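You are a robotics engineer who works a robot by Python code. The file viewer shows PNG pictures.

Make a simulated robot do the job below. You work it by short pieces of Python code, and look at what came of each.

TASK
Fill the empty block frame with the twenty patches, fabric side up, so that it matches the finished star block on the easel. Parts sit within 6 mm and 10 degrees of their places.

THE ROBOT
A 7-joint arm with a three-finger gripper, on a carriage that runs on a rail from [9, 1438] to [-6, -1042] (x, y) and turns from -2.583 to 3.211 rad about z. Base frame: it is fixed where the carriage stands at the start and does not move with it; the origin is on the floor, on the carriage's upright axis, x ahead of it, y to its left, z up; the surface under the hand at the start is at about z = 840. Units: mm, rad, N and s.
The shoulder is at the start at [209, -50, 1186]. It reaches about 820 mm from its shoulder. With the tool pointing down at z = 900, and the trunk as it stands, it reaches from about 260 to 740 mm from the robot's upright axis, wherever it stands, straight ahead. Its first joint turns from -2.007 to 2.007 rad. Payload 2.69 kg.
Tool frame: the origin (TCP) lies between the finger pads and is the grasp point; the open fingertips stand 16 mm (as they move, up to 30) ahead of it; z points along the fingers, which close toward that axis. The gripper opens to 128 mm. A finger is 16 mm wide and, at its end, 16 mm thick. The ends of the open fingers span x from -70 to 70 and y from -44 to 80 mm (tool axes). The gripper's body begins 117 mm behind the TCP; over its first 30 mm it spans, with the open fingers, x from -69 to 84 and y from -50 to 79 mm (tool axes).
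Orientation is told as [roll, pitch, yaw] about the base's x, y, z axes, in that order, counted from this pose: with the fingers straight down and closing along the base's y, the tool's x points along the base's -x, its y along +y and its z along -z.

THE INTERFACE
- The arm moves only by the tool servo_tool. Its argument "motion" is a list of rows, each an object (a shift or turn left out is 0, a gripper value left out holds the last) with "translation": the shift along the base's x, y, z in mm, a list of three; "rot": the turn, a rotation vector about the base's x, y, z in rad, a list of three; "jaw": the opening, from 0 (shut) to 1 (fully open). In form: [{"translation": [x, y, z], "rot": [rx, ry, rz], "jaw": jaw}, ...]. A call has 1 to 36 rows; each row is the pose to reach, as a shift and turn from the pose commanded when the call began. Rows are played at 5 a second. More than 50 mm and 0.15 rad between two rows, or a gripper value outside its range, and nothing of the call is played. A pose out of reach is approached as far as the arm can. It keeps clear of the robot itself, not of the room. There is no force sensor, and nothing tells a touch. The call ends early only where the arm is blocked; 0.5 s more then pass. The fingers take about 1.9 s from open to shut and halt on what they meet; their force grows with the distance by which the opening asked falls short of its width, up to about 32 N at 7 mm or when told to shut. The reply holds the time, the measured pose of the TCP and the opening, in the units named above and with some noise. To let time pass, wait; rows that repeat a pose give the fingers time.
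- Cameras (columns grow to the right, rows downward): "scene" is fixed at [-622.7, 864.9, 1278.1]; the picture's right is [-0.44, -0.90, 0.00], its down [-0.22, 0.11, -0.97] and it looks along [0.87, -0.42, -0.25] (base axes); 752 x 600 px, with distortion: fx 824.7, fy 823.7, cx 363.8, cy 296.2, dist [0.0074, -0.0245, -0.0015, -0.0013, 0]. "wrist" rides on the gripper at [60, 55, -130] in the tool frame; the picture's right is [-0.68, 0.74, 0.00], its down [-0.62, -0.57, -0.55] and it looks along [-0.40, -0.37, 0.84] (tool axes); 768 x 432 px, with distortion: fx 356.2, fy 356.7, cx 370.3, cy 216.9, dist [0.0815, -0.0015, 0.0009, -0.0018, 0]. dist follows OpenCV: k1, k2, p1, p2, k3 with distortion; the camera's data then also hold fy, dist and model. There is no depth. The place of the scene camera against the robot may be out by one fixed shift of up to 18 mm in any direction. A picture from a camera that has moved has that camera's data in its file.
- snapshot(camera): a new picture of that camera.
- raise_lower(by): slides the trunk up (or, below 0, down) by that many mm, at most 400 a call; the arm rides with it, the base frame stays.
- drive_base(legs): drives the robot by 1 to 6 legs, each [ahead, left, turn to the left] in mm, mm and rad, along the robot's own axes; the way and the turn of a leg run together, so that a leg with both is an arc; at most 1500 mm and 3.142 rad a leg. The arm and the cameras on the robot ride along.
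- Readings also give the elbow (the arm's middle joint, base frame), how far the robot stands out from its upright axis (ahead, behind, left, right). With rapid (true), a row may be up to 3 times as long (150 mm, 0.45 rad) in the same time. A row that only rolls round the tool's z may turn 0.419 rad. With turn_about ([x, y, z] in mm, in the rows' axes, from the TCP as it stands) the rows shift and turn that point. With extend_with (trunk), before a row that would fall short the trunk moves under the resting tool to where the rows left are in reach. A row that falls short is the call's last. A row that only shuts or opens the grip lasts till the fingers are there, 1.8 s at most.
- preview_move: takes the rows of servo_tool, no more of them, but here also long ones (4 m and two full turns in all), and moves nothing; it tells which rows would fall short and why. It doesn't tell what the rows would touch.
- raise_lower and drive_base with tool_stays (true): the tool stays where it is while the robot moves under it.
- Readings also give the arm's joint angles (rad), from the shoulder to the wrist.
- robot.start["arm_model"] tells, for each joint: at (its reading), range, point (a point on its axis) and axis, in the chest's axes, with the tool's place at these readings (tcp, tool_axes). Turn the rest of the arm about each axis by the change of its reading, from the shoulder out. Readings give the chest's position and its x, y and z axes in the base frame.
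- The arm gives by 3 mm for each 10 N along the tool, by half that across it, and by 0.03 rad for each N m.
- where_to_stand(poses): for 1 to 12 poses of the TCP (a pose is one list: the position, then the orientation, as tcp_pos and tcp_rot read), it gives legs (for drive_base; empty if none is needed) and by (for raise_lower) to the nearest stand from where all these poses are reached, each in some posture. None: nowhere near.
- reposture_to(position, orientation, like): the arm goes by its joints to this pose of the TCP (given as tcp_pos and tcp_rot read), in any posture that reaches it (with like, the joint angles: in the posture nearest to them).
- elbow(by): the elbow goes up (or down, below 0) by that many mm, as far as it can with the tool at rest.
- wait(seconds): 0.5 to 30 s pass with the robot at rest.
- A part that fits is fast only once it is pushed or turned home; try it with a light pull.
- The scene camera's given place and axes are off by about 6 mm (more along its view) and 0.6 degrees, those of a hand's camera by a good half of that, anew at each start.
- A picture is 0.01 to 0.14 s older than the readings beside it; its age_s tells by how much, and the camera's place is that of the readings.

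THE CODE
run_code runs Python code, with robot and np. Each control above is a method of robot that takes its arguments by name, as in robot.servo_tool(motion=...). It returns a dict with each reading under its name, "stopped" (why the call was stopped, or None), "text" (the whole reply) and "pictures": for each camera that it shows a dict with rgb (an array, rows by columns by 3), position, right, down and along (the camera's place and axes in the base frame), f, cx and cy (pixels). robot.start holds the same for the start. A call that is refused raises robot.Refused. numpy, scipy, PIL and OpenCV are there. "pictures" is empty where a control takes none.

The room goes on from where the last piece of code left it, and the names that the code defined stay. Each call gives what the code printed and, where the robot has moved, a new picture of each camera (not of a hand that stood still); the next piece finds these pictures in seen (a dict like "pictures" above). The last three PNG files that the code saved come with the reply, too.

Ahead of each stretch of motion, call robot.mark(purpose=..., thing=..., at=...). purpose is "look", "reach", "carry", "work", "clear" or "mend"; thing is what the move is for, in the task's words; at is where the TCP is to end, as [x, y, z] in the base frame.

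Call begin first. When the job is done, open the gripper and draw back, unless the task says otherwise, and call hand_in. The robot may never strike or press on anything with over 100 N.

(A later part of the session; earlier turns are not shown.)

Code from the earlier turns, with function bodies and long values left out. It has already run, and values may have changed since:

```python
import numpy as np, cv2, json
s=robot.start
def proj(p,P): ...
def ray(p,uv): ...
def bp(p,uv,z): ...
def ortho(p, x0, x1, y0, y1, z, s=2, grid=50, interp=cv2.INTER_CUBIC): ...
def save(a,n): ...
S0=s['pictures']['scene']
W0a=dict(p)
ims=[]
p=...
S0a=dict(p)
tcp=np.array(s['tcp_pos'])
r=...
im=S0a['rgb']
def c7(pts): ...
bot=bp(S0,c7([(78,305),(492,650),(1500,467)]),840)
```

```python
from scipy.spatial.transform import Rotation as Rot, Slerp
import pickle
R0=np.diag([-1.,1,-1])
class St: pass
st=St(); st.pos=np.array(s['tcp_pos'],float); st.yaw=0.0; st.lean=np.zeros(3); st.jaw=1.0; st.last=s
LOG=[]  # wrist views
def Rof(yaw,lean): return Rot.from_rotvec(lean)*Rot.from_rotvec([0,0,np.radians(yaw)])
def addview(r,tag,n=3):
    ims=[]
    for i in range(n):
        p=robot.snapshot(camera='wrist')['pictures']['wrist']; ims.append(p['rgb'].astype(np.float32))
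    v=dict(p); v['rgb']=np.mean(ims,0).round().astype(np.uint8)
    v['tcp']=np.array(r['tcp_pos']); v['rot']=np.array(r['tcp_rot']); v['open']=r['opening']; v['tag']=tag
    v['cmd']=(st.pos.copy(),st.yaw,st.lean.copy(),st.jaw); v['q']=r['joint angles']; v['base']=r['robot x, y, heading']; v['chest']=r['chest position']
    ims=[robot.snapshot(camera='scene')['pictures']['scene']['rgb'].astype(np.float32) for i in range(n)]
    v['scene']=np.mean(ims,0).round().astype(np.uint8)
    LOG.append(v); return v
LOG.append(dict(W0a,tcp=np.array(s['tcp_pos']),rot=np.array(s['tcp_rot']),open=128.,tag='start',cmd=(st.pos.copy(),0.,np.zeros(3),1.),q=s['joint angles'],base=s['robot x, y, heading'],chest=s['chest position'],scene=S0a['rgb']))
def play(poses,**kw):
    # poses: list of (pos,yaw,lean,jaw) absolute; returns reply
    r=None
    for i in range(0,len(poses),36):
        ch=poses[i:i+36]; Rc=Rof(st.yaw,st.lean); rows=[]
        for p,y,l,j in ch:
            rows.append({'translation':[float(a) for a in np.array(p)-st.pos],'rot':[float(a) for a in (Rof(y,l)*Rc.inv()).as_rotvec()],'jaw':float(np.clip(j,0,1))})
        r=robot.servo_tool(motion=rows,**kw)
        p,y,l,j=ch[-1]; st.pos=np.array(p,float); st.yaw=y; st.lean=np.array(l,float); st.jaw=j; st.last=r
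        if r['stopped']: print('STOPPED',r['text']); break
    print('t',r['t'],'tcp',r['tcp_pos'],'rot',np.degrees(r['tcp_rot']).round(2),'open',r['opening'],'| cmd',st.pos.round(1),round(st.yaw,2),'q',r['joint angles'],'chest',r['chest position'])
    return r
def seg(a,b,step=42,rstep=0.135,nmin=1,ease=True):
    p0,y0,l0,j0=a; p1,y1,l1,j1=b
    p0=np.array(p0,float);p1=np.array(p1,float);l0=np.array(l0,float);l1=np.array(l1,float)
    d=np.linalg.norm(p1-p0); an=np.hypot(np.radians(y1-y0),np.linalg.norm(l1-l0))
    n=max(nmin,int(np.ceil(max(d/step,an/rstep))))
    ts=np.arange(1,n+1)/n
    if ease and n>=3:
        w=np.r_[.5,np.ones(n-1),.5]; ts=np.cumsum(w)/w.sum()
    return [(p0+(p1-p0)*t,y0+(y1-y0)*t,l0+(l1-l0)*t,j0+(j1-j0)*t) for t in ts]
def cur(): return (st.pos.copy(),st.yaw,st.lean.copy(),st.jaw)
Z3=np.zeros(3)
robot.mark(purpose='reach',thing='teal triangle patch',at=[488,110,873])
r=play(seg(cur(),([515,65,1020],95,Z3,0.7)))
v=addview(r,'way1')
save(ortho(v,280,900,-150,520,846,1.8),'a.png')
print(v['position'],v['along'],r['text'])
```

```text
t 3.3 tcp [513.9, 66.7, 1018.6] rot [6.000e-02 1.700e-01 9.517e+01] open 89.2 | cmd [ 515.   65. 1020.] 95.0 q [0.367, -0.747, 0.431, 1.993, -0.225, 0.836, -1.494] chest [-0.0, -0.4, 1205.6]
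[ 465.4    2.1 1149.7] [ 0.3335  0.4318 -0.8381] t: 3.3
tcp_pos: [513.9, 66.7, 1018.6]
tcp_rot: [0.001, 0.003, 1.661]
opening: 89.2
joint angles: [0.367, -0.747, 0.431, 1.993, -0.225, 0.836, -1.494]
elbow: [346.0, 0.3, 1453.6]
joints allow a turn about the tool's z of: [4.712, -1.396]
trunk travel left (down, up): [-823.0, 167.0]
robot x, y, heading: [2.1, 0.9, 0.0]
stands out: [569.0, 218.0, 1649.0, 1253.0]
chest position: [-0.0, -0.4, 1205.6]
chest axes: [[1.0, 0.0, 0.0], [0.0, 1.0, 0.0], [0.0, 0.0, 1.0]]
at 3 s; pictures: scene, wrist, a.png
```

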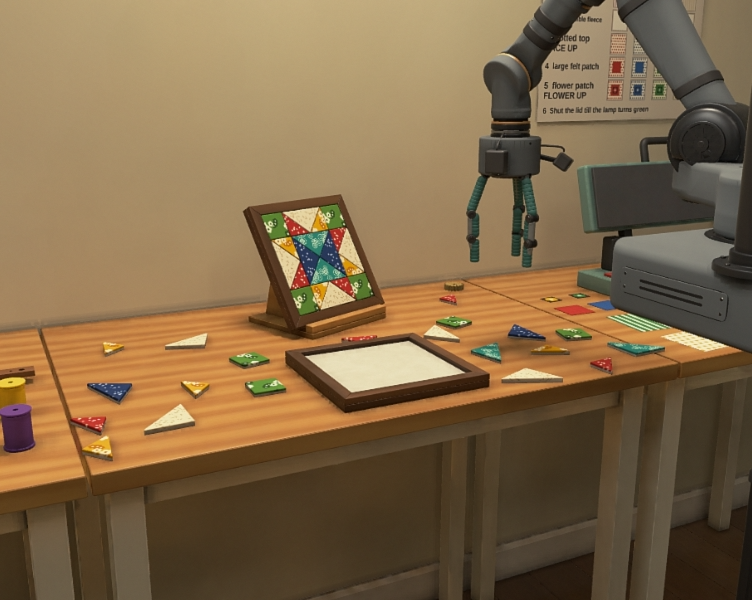

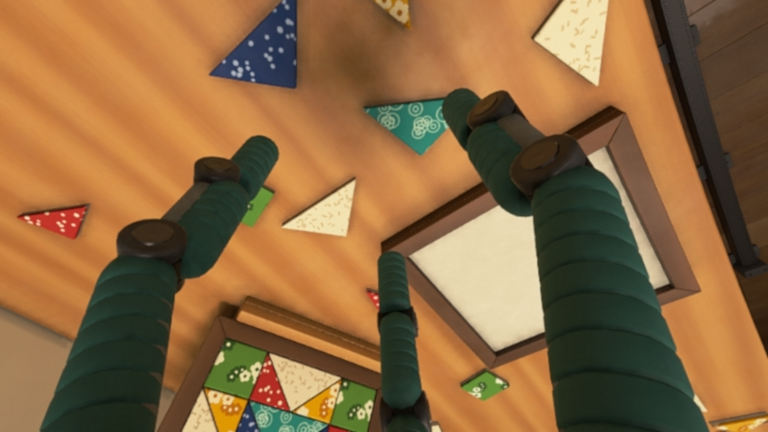

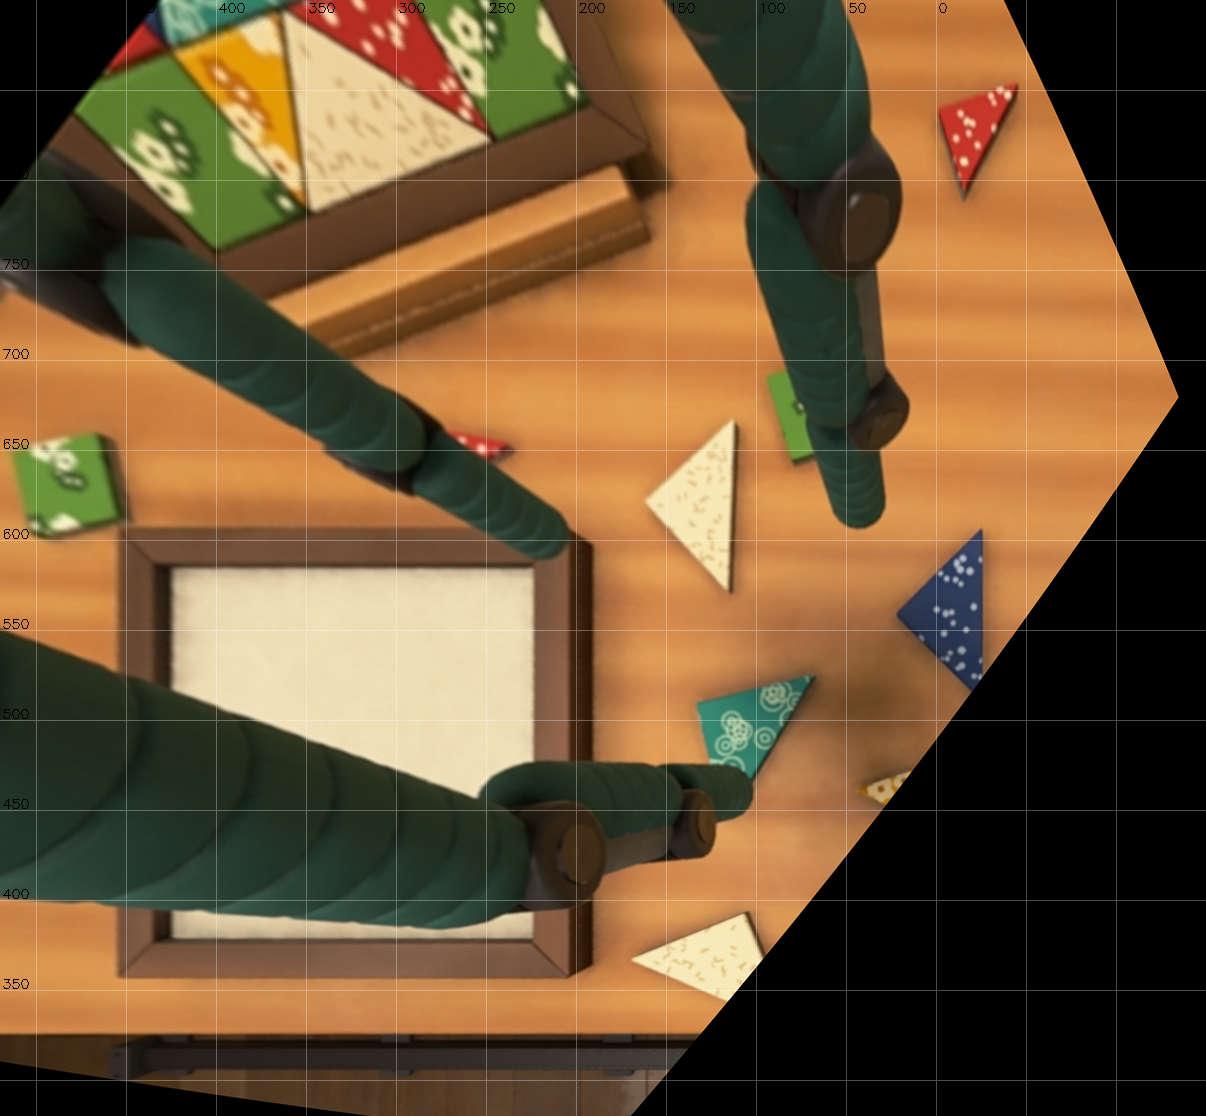

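```python
r=play(seg(cur(),([495.5,109,915],148,Z3,0.45)))
v=addview(r,'pre_teal1')
save(ortho(v,340,680,20,460,846,3),'a.png')
save(cv2.resize(v['rgb'],None,fx=2,fy=2,interpolation=cv2.INTER_CUBIC),'b.png')
for w in LOG:
    Rt=Rot.from_euler('xyz',w['rot']).as_matrix()@R0
    print(Rt.T@(w['position']-w['tcp']), Rt.T@w['along'], Rt.T@w['right'])
```

```text
t 5.9 tcp [496.8, 110.4, 914.1] rot [ -0.17  -0.23 147.94] open 57.1 | cmd [495.5 109.  915. ] 148.0 q [0.386, -0.908, 0.723, 2.035, -0.105, 0.442, -2.178] chest [-0.0, -0.5, 1205.5]
[  58.92947058   56.27053069 -129.49747053] [-0.4061348  -0.37146522  0.83496617] [-0.67659956  0.73639886 -0.001513  ]
[  60.3614445    54.25296933 -130.86531755] [-0.40251483 -0.37187798  0.83652476] [-0.67686792  0.7361189   0.00150552]
[  60.25164292   54.99747476 -130.30762562] [-0.40151424 -0.37105496  0.83732967] [-0.67650114  0.7363411   0.00189702]
at 6 s; pictures: scene, wrist, a.png, b.png
```

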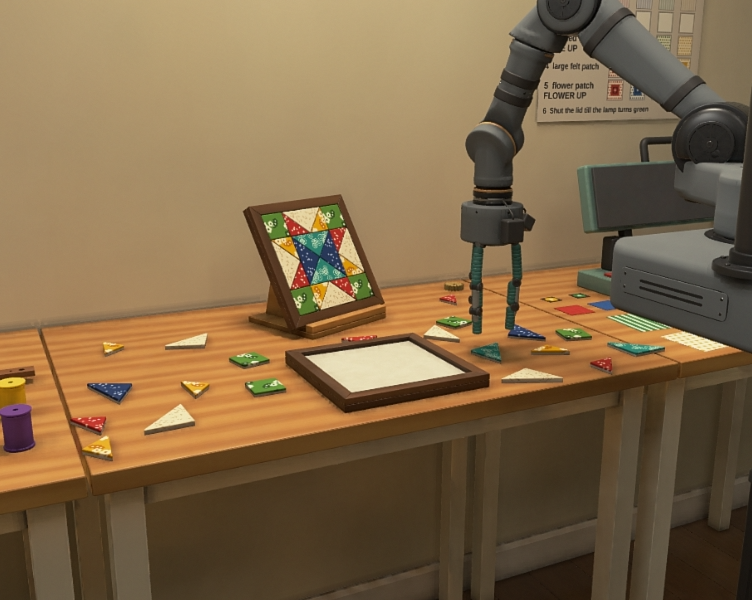

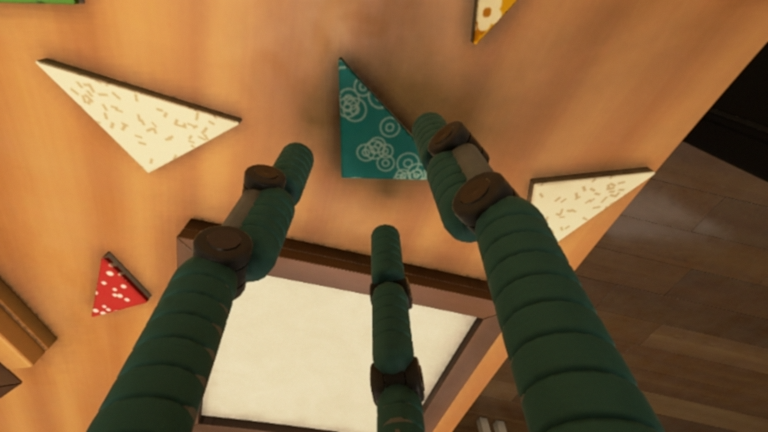

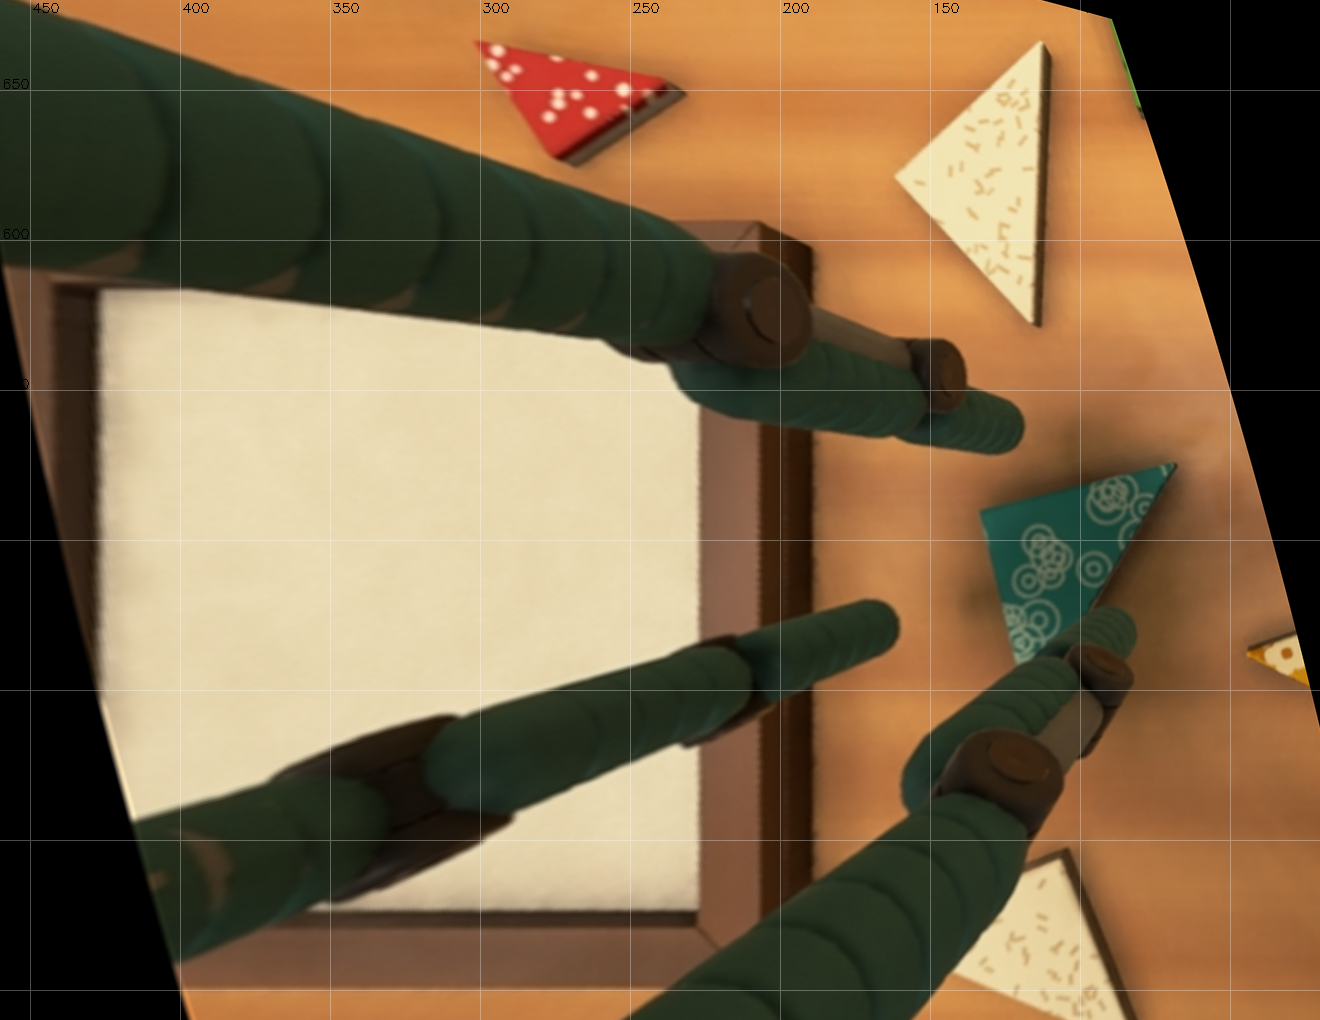

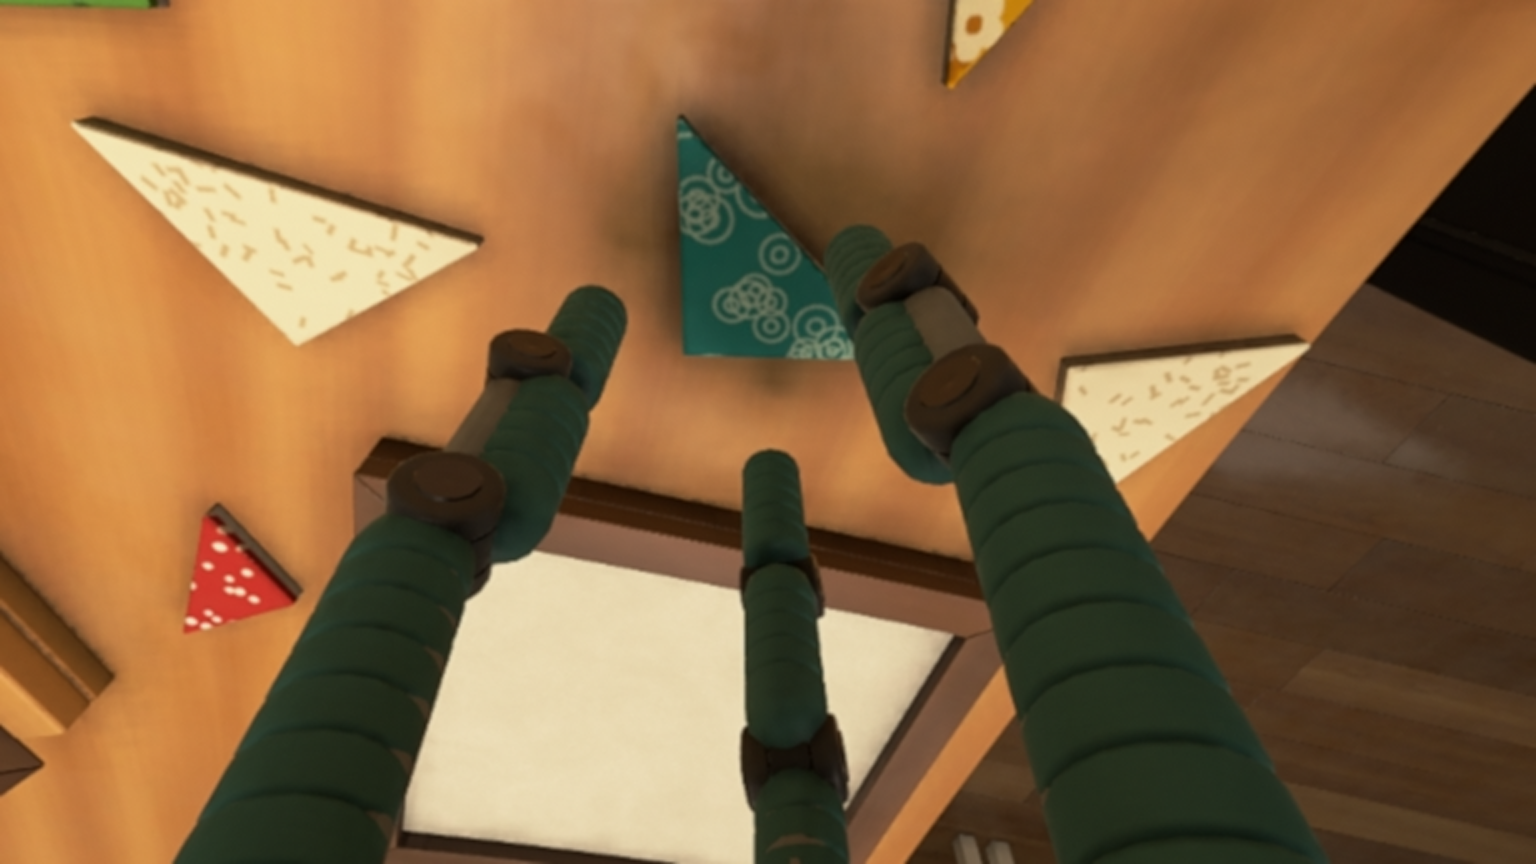

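```python
from scipy.optimize import least_squares
from scipy import ndimage as ndi
# nominal mount
def camR(p): 
    M=np.stack([p['right'],p['down'],p['along']],1); u,_,vt=np.linalg.svd(M); return u@vt
a_=np.array([-0.4045,-0.3717,0.8356]);a_/=np.linalg.norm(a_); r_=np.array([a_[1],-a_[0],0]);r_/=np.linalg.norm(r_); d_=np.cross(a_,r_)
MR=np.stack([r_,d_,a_],1); MT=np.array([59.9,55.05,-130.])
def toolpose(v):
    Rt=camR(v)@MR.T; return Rt, v['position']-Rt@MT
for w in LOG:
    Rt,t=toolpose(w); print(t.round(2), np.degrees(Rot.from_matrix(Rt@R0.T).as_euler('xyz')).round(2), w['cmd'][0], w['tcp'])
HE=np.zeros(6)
def cam(v,he=None):
    he=HE if he is None else he
    Rt,t=toolpose(v); Rc=Rt@Rot.from_rotvec(he[3:]*1e-3).as_matrix()@MR
    c=dict(v); c['position']=t+Rt@(MT+he[:3]); c['right'],c['down'],c['along']=Rc.T; return c
def toolcam(v,he=None):
    he=HE if he is None else he
    Rc=Rot.from_rotvec(he[3:]*1e-3).as_matrix()@MR
    c=dict(v); c['position']=MT+he[:3]; c['right'],c['down'],c['along']=Rc.T; return c
FD=[np.array([np.cos(a),np.sin(a),0]) for a in np.radians([90,-30,210])]
def tipz(op):
    dr=op/2+8-28.; L=76.
    return 30-(L-np.sqrt(L*L-dr*dr))
def finger_spheres(op):
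    r=op/2+8; zt=tipz(op); out=[]; ez=np.array([0,0,1.])
    for e in FD:
        t=np.cross(ez,e)
        for z in np.arange(4,34,2): out.append((e*r+ez*(zt-z),8.3))
        for z in np.arange(44,76,2): out.append((e*(r+1)+ez*(zt-z),9.3)); out.append((e*(r+8)+ez*(zt-z+6),6))
        for z in (39,82):
            for k in np.linspace(-4,4,5): out.append((e*(r+6)+t*k+ez*(zt-z),9.3))
        A=e*(r+5)+ez*(zt-82); B=e*33+ez*(30-82-76)
        for k in np.linspace(0,.75,25): out.append((A+(B-A)*k,9.5))
    return out
_gx,_gy=np.meshgrid(np.arange(768),np.arange(432))
_fm={}
def fmask(v,m=0.8):
    key=(round(v['open']*2),m,tuple(HE.round(1)))
    if key in _fm: return _fm[key]
    c=toolcam(v); d=ray(c,np.stack([_gx.ravel(),_gy.ravel()],1)); d/=np.linalg.norm(d,axis=1)[:,None]
    M=np.zeros(len(d),bool)
    for P,rad in finger_spheres(v['open']):
        q=P-c['position']; D=np.linalg.norm(q); M|=(d@q/D)>np.sqrt(max(0,1-((rad+m)/D)**2))
    _fm[key]=M.reshape(432,768); return _fm[key]
outs=[]
for w in LOG:
    M=fmask(w,0); o=w['rgb'].copy(); o=(255*(o/255.)**.7).astype(np.uint8); e=M^ndi.binary_erosion(M); o[e]=(255,0,255); outs.append(o)
for o,n in zip(outs,'abc'): save(cv2.resize(o,None,fx=2,fy=2),n+'.png')
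```

```text
[ 575.12  -32.64 1092.79] [-0.04 -0.05  0.  ] [ 573.9  -33.9 1093.2] [ 573.9  -33.9 1093.2]
[ 514.79   66.01 1019.33] [6.000e-02 3.000e-01 9.515e+01] [ 515.   65. 1020.] [ 513.9   66.7 1018.6]
[497.47 109.93 914.15] [-1.3000e-01 -2.0000e-02  1.4794e+02] [495.5 109.  915. ] [496.8 110.4 914.1]
at 6 s; pictures: a.png, b.png, c.png
```

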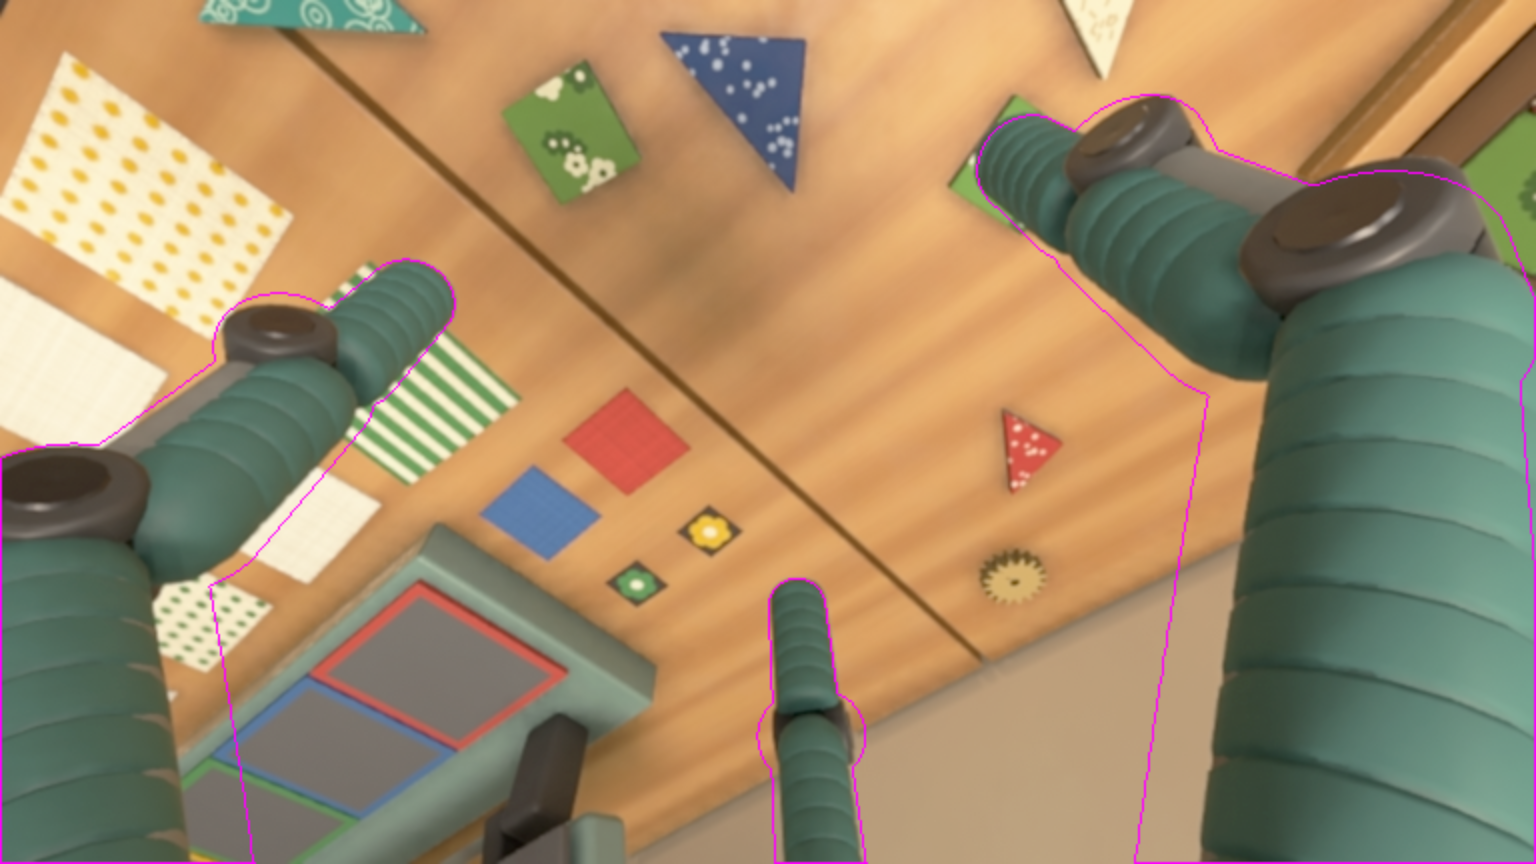

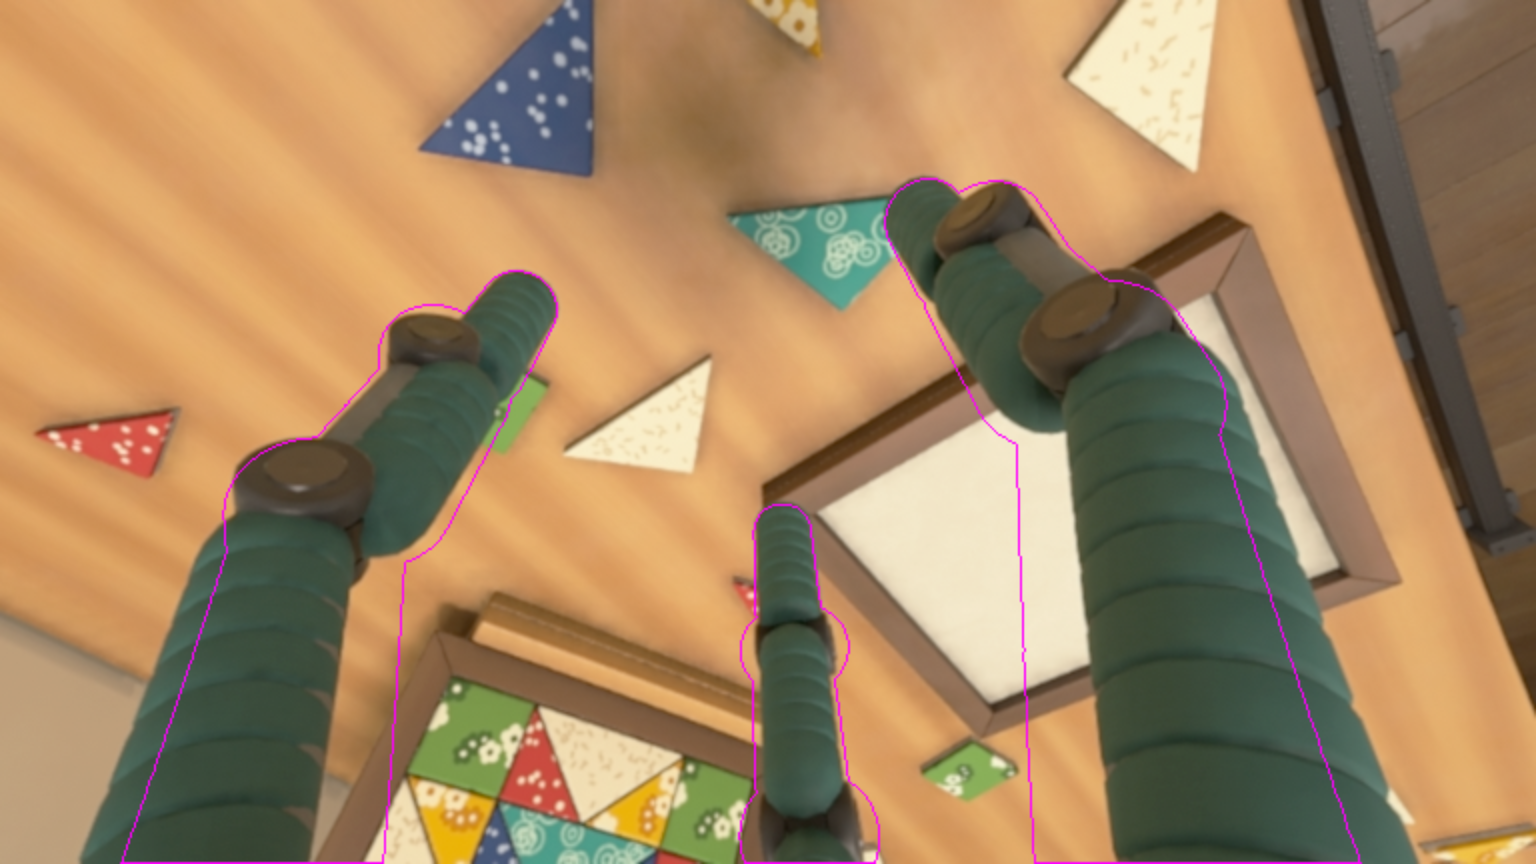

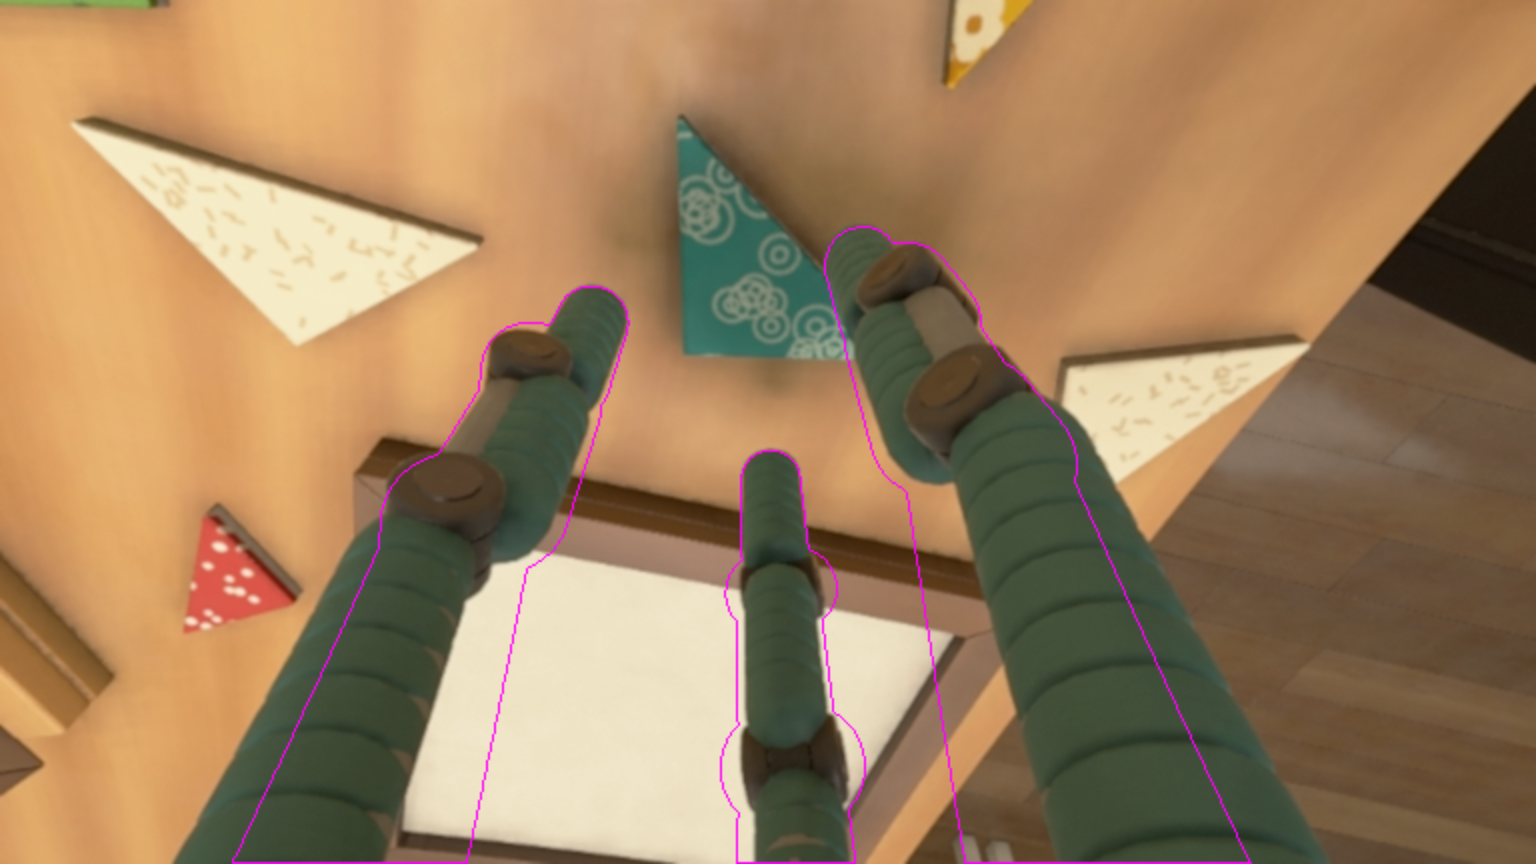

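```python
def finger_spheres(op):
    r=op/2+8; zt=tipz(op); out=[]; ez=np.array([0,0,1.])
    for e in FD:
        t=np.cross(ez,e)
        for z in np.arange(4,34,2): out.append((e*r+ez*(zt-z),8.3))
        for z in np.arange(44,76,2): out.append((e*(r+2)+ez*(zt-z),8.8)); out.append((e*(r+10)+ez*(zt-z+6),6))
        for z in (38,81):
            for k in np.linspace(-3,3,3): out.append((e*(r+7.5)+t*k+ez*(zt-z),9.3))
        A=e*(r+8.5)+ez*(zt-82); B=e*36.5+ez*(30-82-76)
        for k in np.linspace(0,.75,25): out.append((A+(B-A)*k,9.5))
    return out
_fm.clear()
G=dict(zt=840.,h=6.5,L=19.45,S=13.4,Q=23.75, fx=476.,fy=315.,fa=0.,fin=100.,fout=118.,zr=860.,zf=852.)
SH={'teal':'L','navy':'L','cream':'L','red':'S','yellow':'S','green':'Q'}
def lpoly(sh,g=None):
    g=G if g is None else g; r=g[sh]
    if sh=='Q': return np.array([[r,-r],[r,r],[-r,r],[-r,-r]])
    k=1+2**.5
    return np.array([[r,-r*k],[r,r*k],[-r*2**.5,0]])
def R2(a): a=np.radians(a); return np.array([[np.cos(a),-np.sin(a)],[np.sin(a),np.cos(a)]])
def wpoly(sh,pose,g=None): return lpoly(sh,g)@R2(pose[2]).T+np.array(pose[:2])
def from_verts(sh,apex,a,b):
    apex=np.array(apex,float); m=(np.array(a,float)+b)/2; d=np.array(a,float)-b; n=np.array([d[1],-d[0]]); n/=np.linalg.norm(n)
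    if n@(m-apex)<0: n=-n
    c=(m-n*G[sh]+apex+n*G[sh]*2**.5)/2
    return [c[0],c[1],np.degrees(np.arctan2(n[1],n[0]))]
P={ 'teal1':from_verts('L',(510,133),(525,68),(445,118)),
    'navy1':from_verts('L',(559,22),(606,-25),(513,-25)),
    'cream1':from_verts('L',(621,162),(666,113),(571,115)),
    'red1':from_verts('S',(627,275),(666,302),(653,238)),
    'red2':from_verts('S',(840,-1),(853,-44),(793,-14)),
    'green1':[514,-87.5,-14.5],
    'cream2':[365,122,0]}
P['cream2']=from_verts('L',(394,106),(367,169),(331,80))
def kind(n): return n.rstrip('0123456789')
def samp(img,uv):
    return np.stack([ndi.map_coordinates(img[...,k].astype(np.float32),[uv[...,1],uv[...,0]],order=1,mode='nearest') for k in range(3)],-1)
def edge_meas(v,c,A,B,rad=3.,nout=None,sign=0,thr=6,t0=.08,t1=.92,mask=None,side=(None,None)):
    # returns list of (t, measured uv)
    ab=proj(c,np.array([A,B])); 
    if (ab<-900).any(): return np.zeros(0),np.zeros((0,2))
    n=int(min(60,max(4,np.linalg.norm(ab[1]-ab[0])/3))); ts=np.linspace(t0,t1,n)
    Pw=A+(B-A)*ts[:,None]; uv=proj(c,Pw); tg=proj(c,Pw+(B-A)*1e-3)-uv; tg/=np.linalg.norm(tg,axis=1)[:,None]+1e-12
    nn=np.stack([tg[:,1],-tg[:,0]],1)
    if nout is not None: nn*=np.sign(np.sum((proj(c,Pw+nout*.2)-uv)*nn,1))[:,None]
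    ss=np.arange(-rad-.75,rad+.76,.25)
    H,W=v['rgb'].shape[:2]
    pts=uv[:,None]+nn[:,None]*ss[None,:,None]
    ok=(pts[...,0].min(1)>2)&(pts[...,0].max(1)<W-3)&(pts[...,1].min(1)>2)&(pts[...,1].max(1)<H-3)
    M=(fmask(v) if mask is None else mask)
    pi=np.clip(pts.round().astype(int),0,[W-1,H-1]); ok&=~M[pi[...,1],pi[...,0]].any(1)
    if not ok.any(): return np.zeros(0),np.zeros((0,2))
    pr=sum(samp(v['rgb'],pts+tg[:,None]*k) for k in(-1,0,1))/3
    g=ndi.gaussian_filter1d(pr,2.,axis=1,order=1,mode='nearest')*4
    mag=np.linalg.norm(g,axis=2)
    if sign: mag=mag*(np.sign(g.sum(2))==sign)
    T=[];U=[]
    for i in np.where(ok)[0]:
        j=np.argmax(mag[i,3:-3])+3; a,b,cc=mag[i,j-1:j+2]
        if b<thr or b<a or b<cc: continue
        o=ss[j]+.25*.5*(a-cc)/(a-2*b+cc-1e-9); T.append(ts[i]);U.append(uv[i]+nn[i]*o)
    return np.array(T),np.array(U).reshape(-1,2)
def patch_edge(name,i,top,g,Pd,ztop=None):
    V=wpoly(SH[kind(name)],Pd[name],g); z=(g['zt']+g['h'] if ztop is None else ztop)-(0 if top else g['h'])
    A=np.r_[V[i],z];B=np.r_[V[(i+1)%len(V)],z]; d=B-A; n=np.array([d[1],-d[0],0])/np.linalg.norm(d)
    return A,B,n
def frame_edge(which,i,g):
    r,z={'in_top':(g['fin'],g['zr']),'in_bot':(g['fin'],g['zf']),'out_top':(g['fout'],g['zr']),'out_bot':(g['fout'],g['zt'])}[which]
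    V=np.array([[r,-r],[r,r],[-r,r],[-r,-r]])@R2(g['fa']).T+[g['fx'],g['fy']]
    A=np.r_[V[i],z];B=np.r_[V[(i+1)%4],z]; d=B-A; n=np.array([d[1],-d[0],0])/np.linalg.norm(d)
    return A,B,n
def sidew(c,A,B,n,h):
    m=(A+B)/2; u=proj(c,np.array([m,m+(B-A)*.01,m-[0,0,h],m+n*.3])); t=u[1]-u[0]; t/=np.linalg.norm(t)+1e-12; nn=np.array([t[1],-t[0]]); nn*=np.sign((u[3]-u[0])@nn)
    return (u[2]-u[0])@nn
def collect(views,names,rad,frame=True):
    obs=[]
    for vi in views:
        v=LOG[vi]; c=cam(v)
        for nm in names(vi):
            for i in range(len(lpoly(SH[kind(nm)]))):
                A,B,n=patch_edge(nm,i,True,G,P); w=sidew(c,A,B,n,G['h'])
                if w<0.3: todo=[(True,0)]
                elif w>3: todo=[(False,1)]+([(True,-1)] if kind(nm)!='navy' else [])
                else: todo=[]
                for top,sg in todo:
                    A,B,n=patch_edge(nm,i,top,G,P); T,U=edge_meas(v,c,A,B,rad,n,sg)
                    if len(T)>=3: obs.append((vi,('p',nm,i,top),T,U))
        if frame:
            for i in range(4):
                A,B,n=frame_edge('in_top',i,G); w=sidew(c,A,B,-n,G['zr']-G['zf'])
                todo=[('in_top',-1)] if w<0 else ([('in_bot',-1),('in_top',1)] if w>3.5 else [('in_bot',-1)])
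                A,B,n=frame_edge('out_top',i,G); w=sidew(c,A,B,n,G['zr']-G['zt'])
                todo+=[('out_top',1)] if w<0 else ([('out_bot',1),('out_top',-1)] if w>4 else [])
                for wh,sg in todo:
                    A,B,n=frame_edge(wh,i,G); T,U=edge_meas(v,c,A,B,rad,n,sg,t0=.04,t1=.96)
                    if len(T)>=3: obs.append((vi,('f',wh,i),T,U))
    return obs
def eres(c,A,B,T,U,n=None):
    Pw=A+(B-A)*T[:,None]; uv=proj(c,Pw); tg=proj(c,Pw+(B-A)*1e-3)-uv; tg/=np.linalg.norm(tg,axis=1)[:,None]
    return np.sum((U-uv)*np.stack([tg[:,1],-tg[:,0]],1),1)
def BA(obs,gk,names,fit_he=True,verbose=False):
    global HE
    x0=np.r_[HE,[G[k] for k in gk],np.ravel([P[n] for n in names])]
    def unpack(x):
        g=dict(G); g.update(zip(gk,x[6:6+len(gk)])); Pd=dict(P); Pd.update({n:list(x[6+len(gk)+3*i:9+len(gk)+3*i]) for i,n in enumerate(names)})
        return (x[:6] if fit_he else HE),g,Pd
    def rs(x):
        he,g,Pd=unpack(x); cs={vi:cam(LOG[vi],he) for vi in set(o[0] for o in obs)}; out=[]
        for vi,k,T,U in obs:
            A,B,n=patch_edge(k[1],k[2],k[3],g,Pd) if k[0]=='p' else frame_edge(k[1],k[2],g)
            out.append(eres(cs[vi],A,B,T,U))
        return out
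    def f(x): return np.concatenate(rs(x)+[x[:3]/[5,5,.5],x[3:6]/10,(x[6:]-x0[6:])*.02])
    so=least_squares(f,x0,loss='soft_l1',f_scale=.3)
    he,g,Pd=unpack(so.x); HE=np.array(he); G.update(g); P.update(Pd)
    r=rs(so.x); print('med|r|',np.median(np.abs(np.concatenate(r))).round(3),'HE',HE.round(2),{k:round(G[k],2) for k in gk})
    if verbose:
        for o,e in zip(obs,r): print(o[0],o[1],len(e),np.median(e).round(2),e.std().round(2))
def drawpoly(o,c,V,z,col,sc=2):
    for i in range(len(V)):
        A=np.r_[V[i],z];B=np.r_[V[(i+1)%len(V)],z]; uv=proj(c,A+(B-A)*np.linspace(0,1,12)[:,None])
        if (np.abs(uv)>3000).any() or (uv<-900).any(): continue
        cv2.polylines(o,[(((uv+.5)*sc-.5)*16).astype(np.int32)],False,col,1,cv2.LINE_AA,4)
def overlay(v,names,sc=2):
    c=cam(v); o=cv2.resize((255*(v['rgb']/255.)**.75).astype(np.uint8),None,fx=sc,fy=sc,interpolation=cv2.INTER_CUBIC)
    for n in names: drawpoly(o,c,wpoly(SH[kind(n)],P[n]),G['zt']+G['h'],(255,0,255),sc)
    for wh in('in_top','in_bot','out_top','out_bot'):
        E=[frame_edge(wh,i,G)[0] for i in range(4)]; drawpoly(o,c,np.array(E)[:,:2],E[0][2],(0,255,255),sc)
    return o
v=LOG[1]
print(bp(cam(v),np.array([(1222,214),(1252,226),(1402,582),(985,735),(818,516),(1212,294)])/2,860).round(1))
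G.update(fx=481,fy=315)
save(overlay(LOG[1],P),'a.png');save(overlay(LOG[2],P),'b.png');save(overlay(LOG[0],P),'c.png')
```

```text
[[368.6 184.2 860. ]
 [361.3 196.  860. ]
 [361.7 433.8 860. ]
 [595.8 432.  860. ]
 [579.6 216.6 860. ]
 [381.8 215.4 860. ]]
at 6 s; pictures: a.png, b.png, c.png
```

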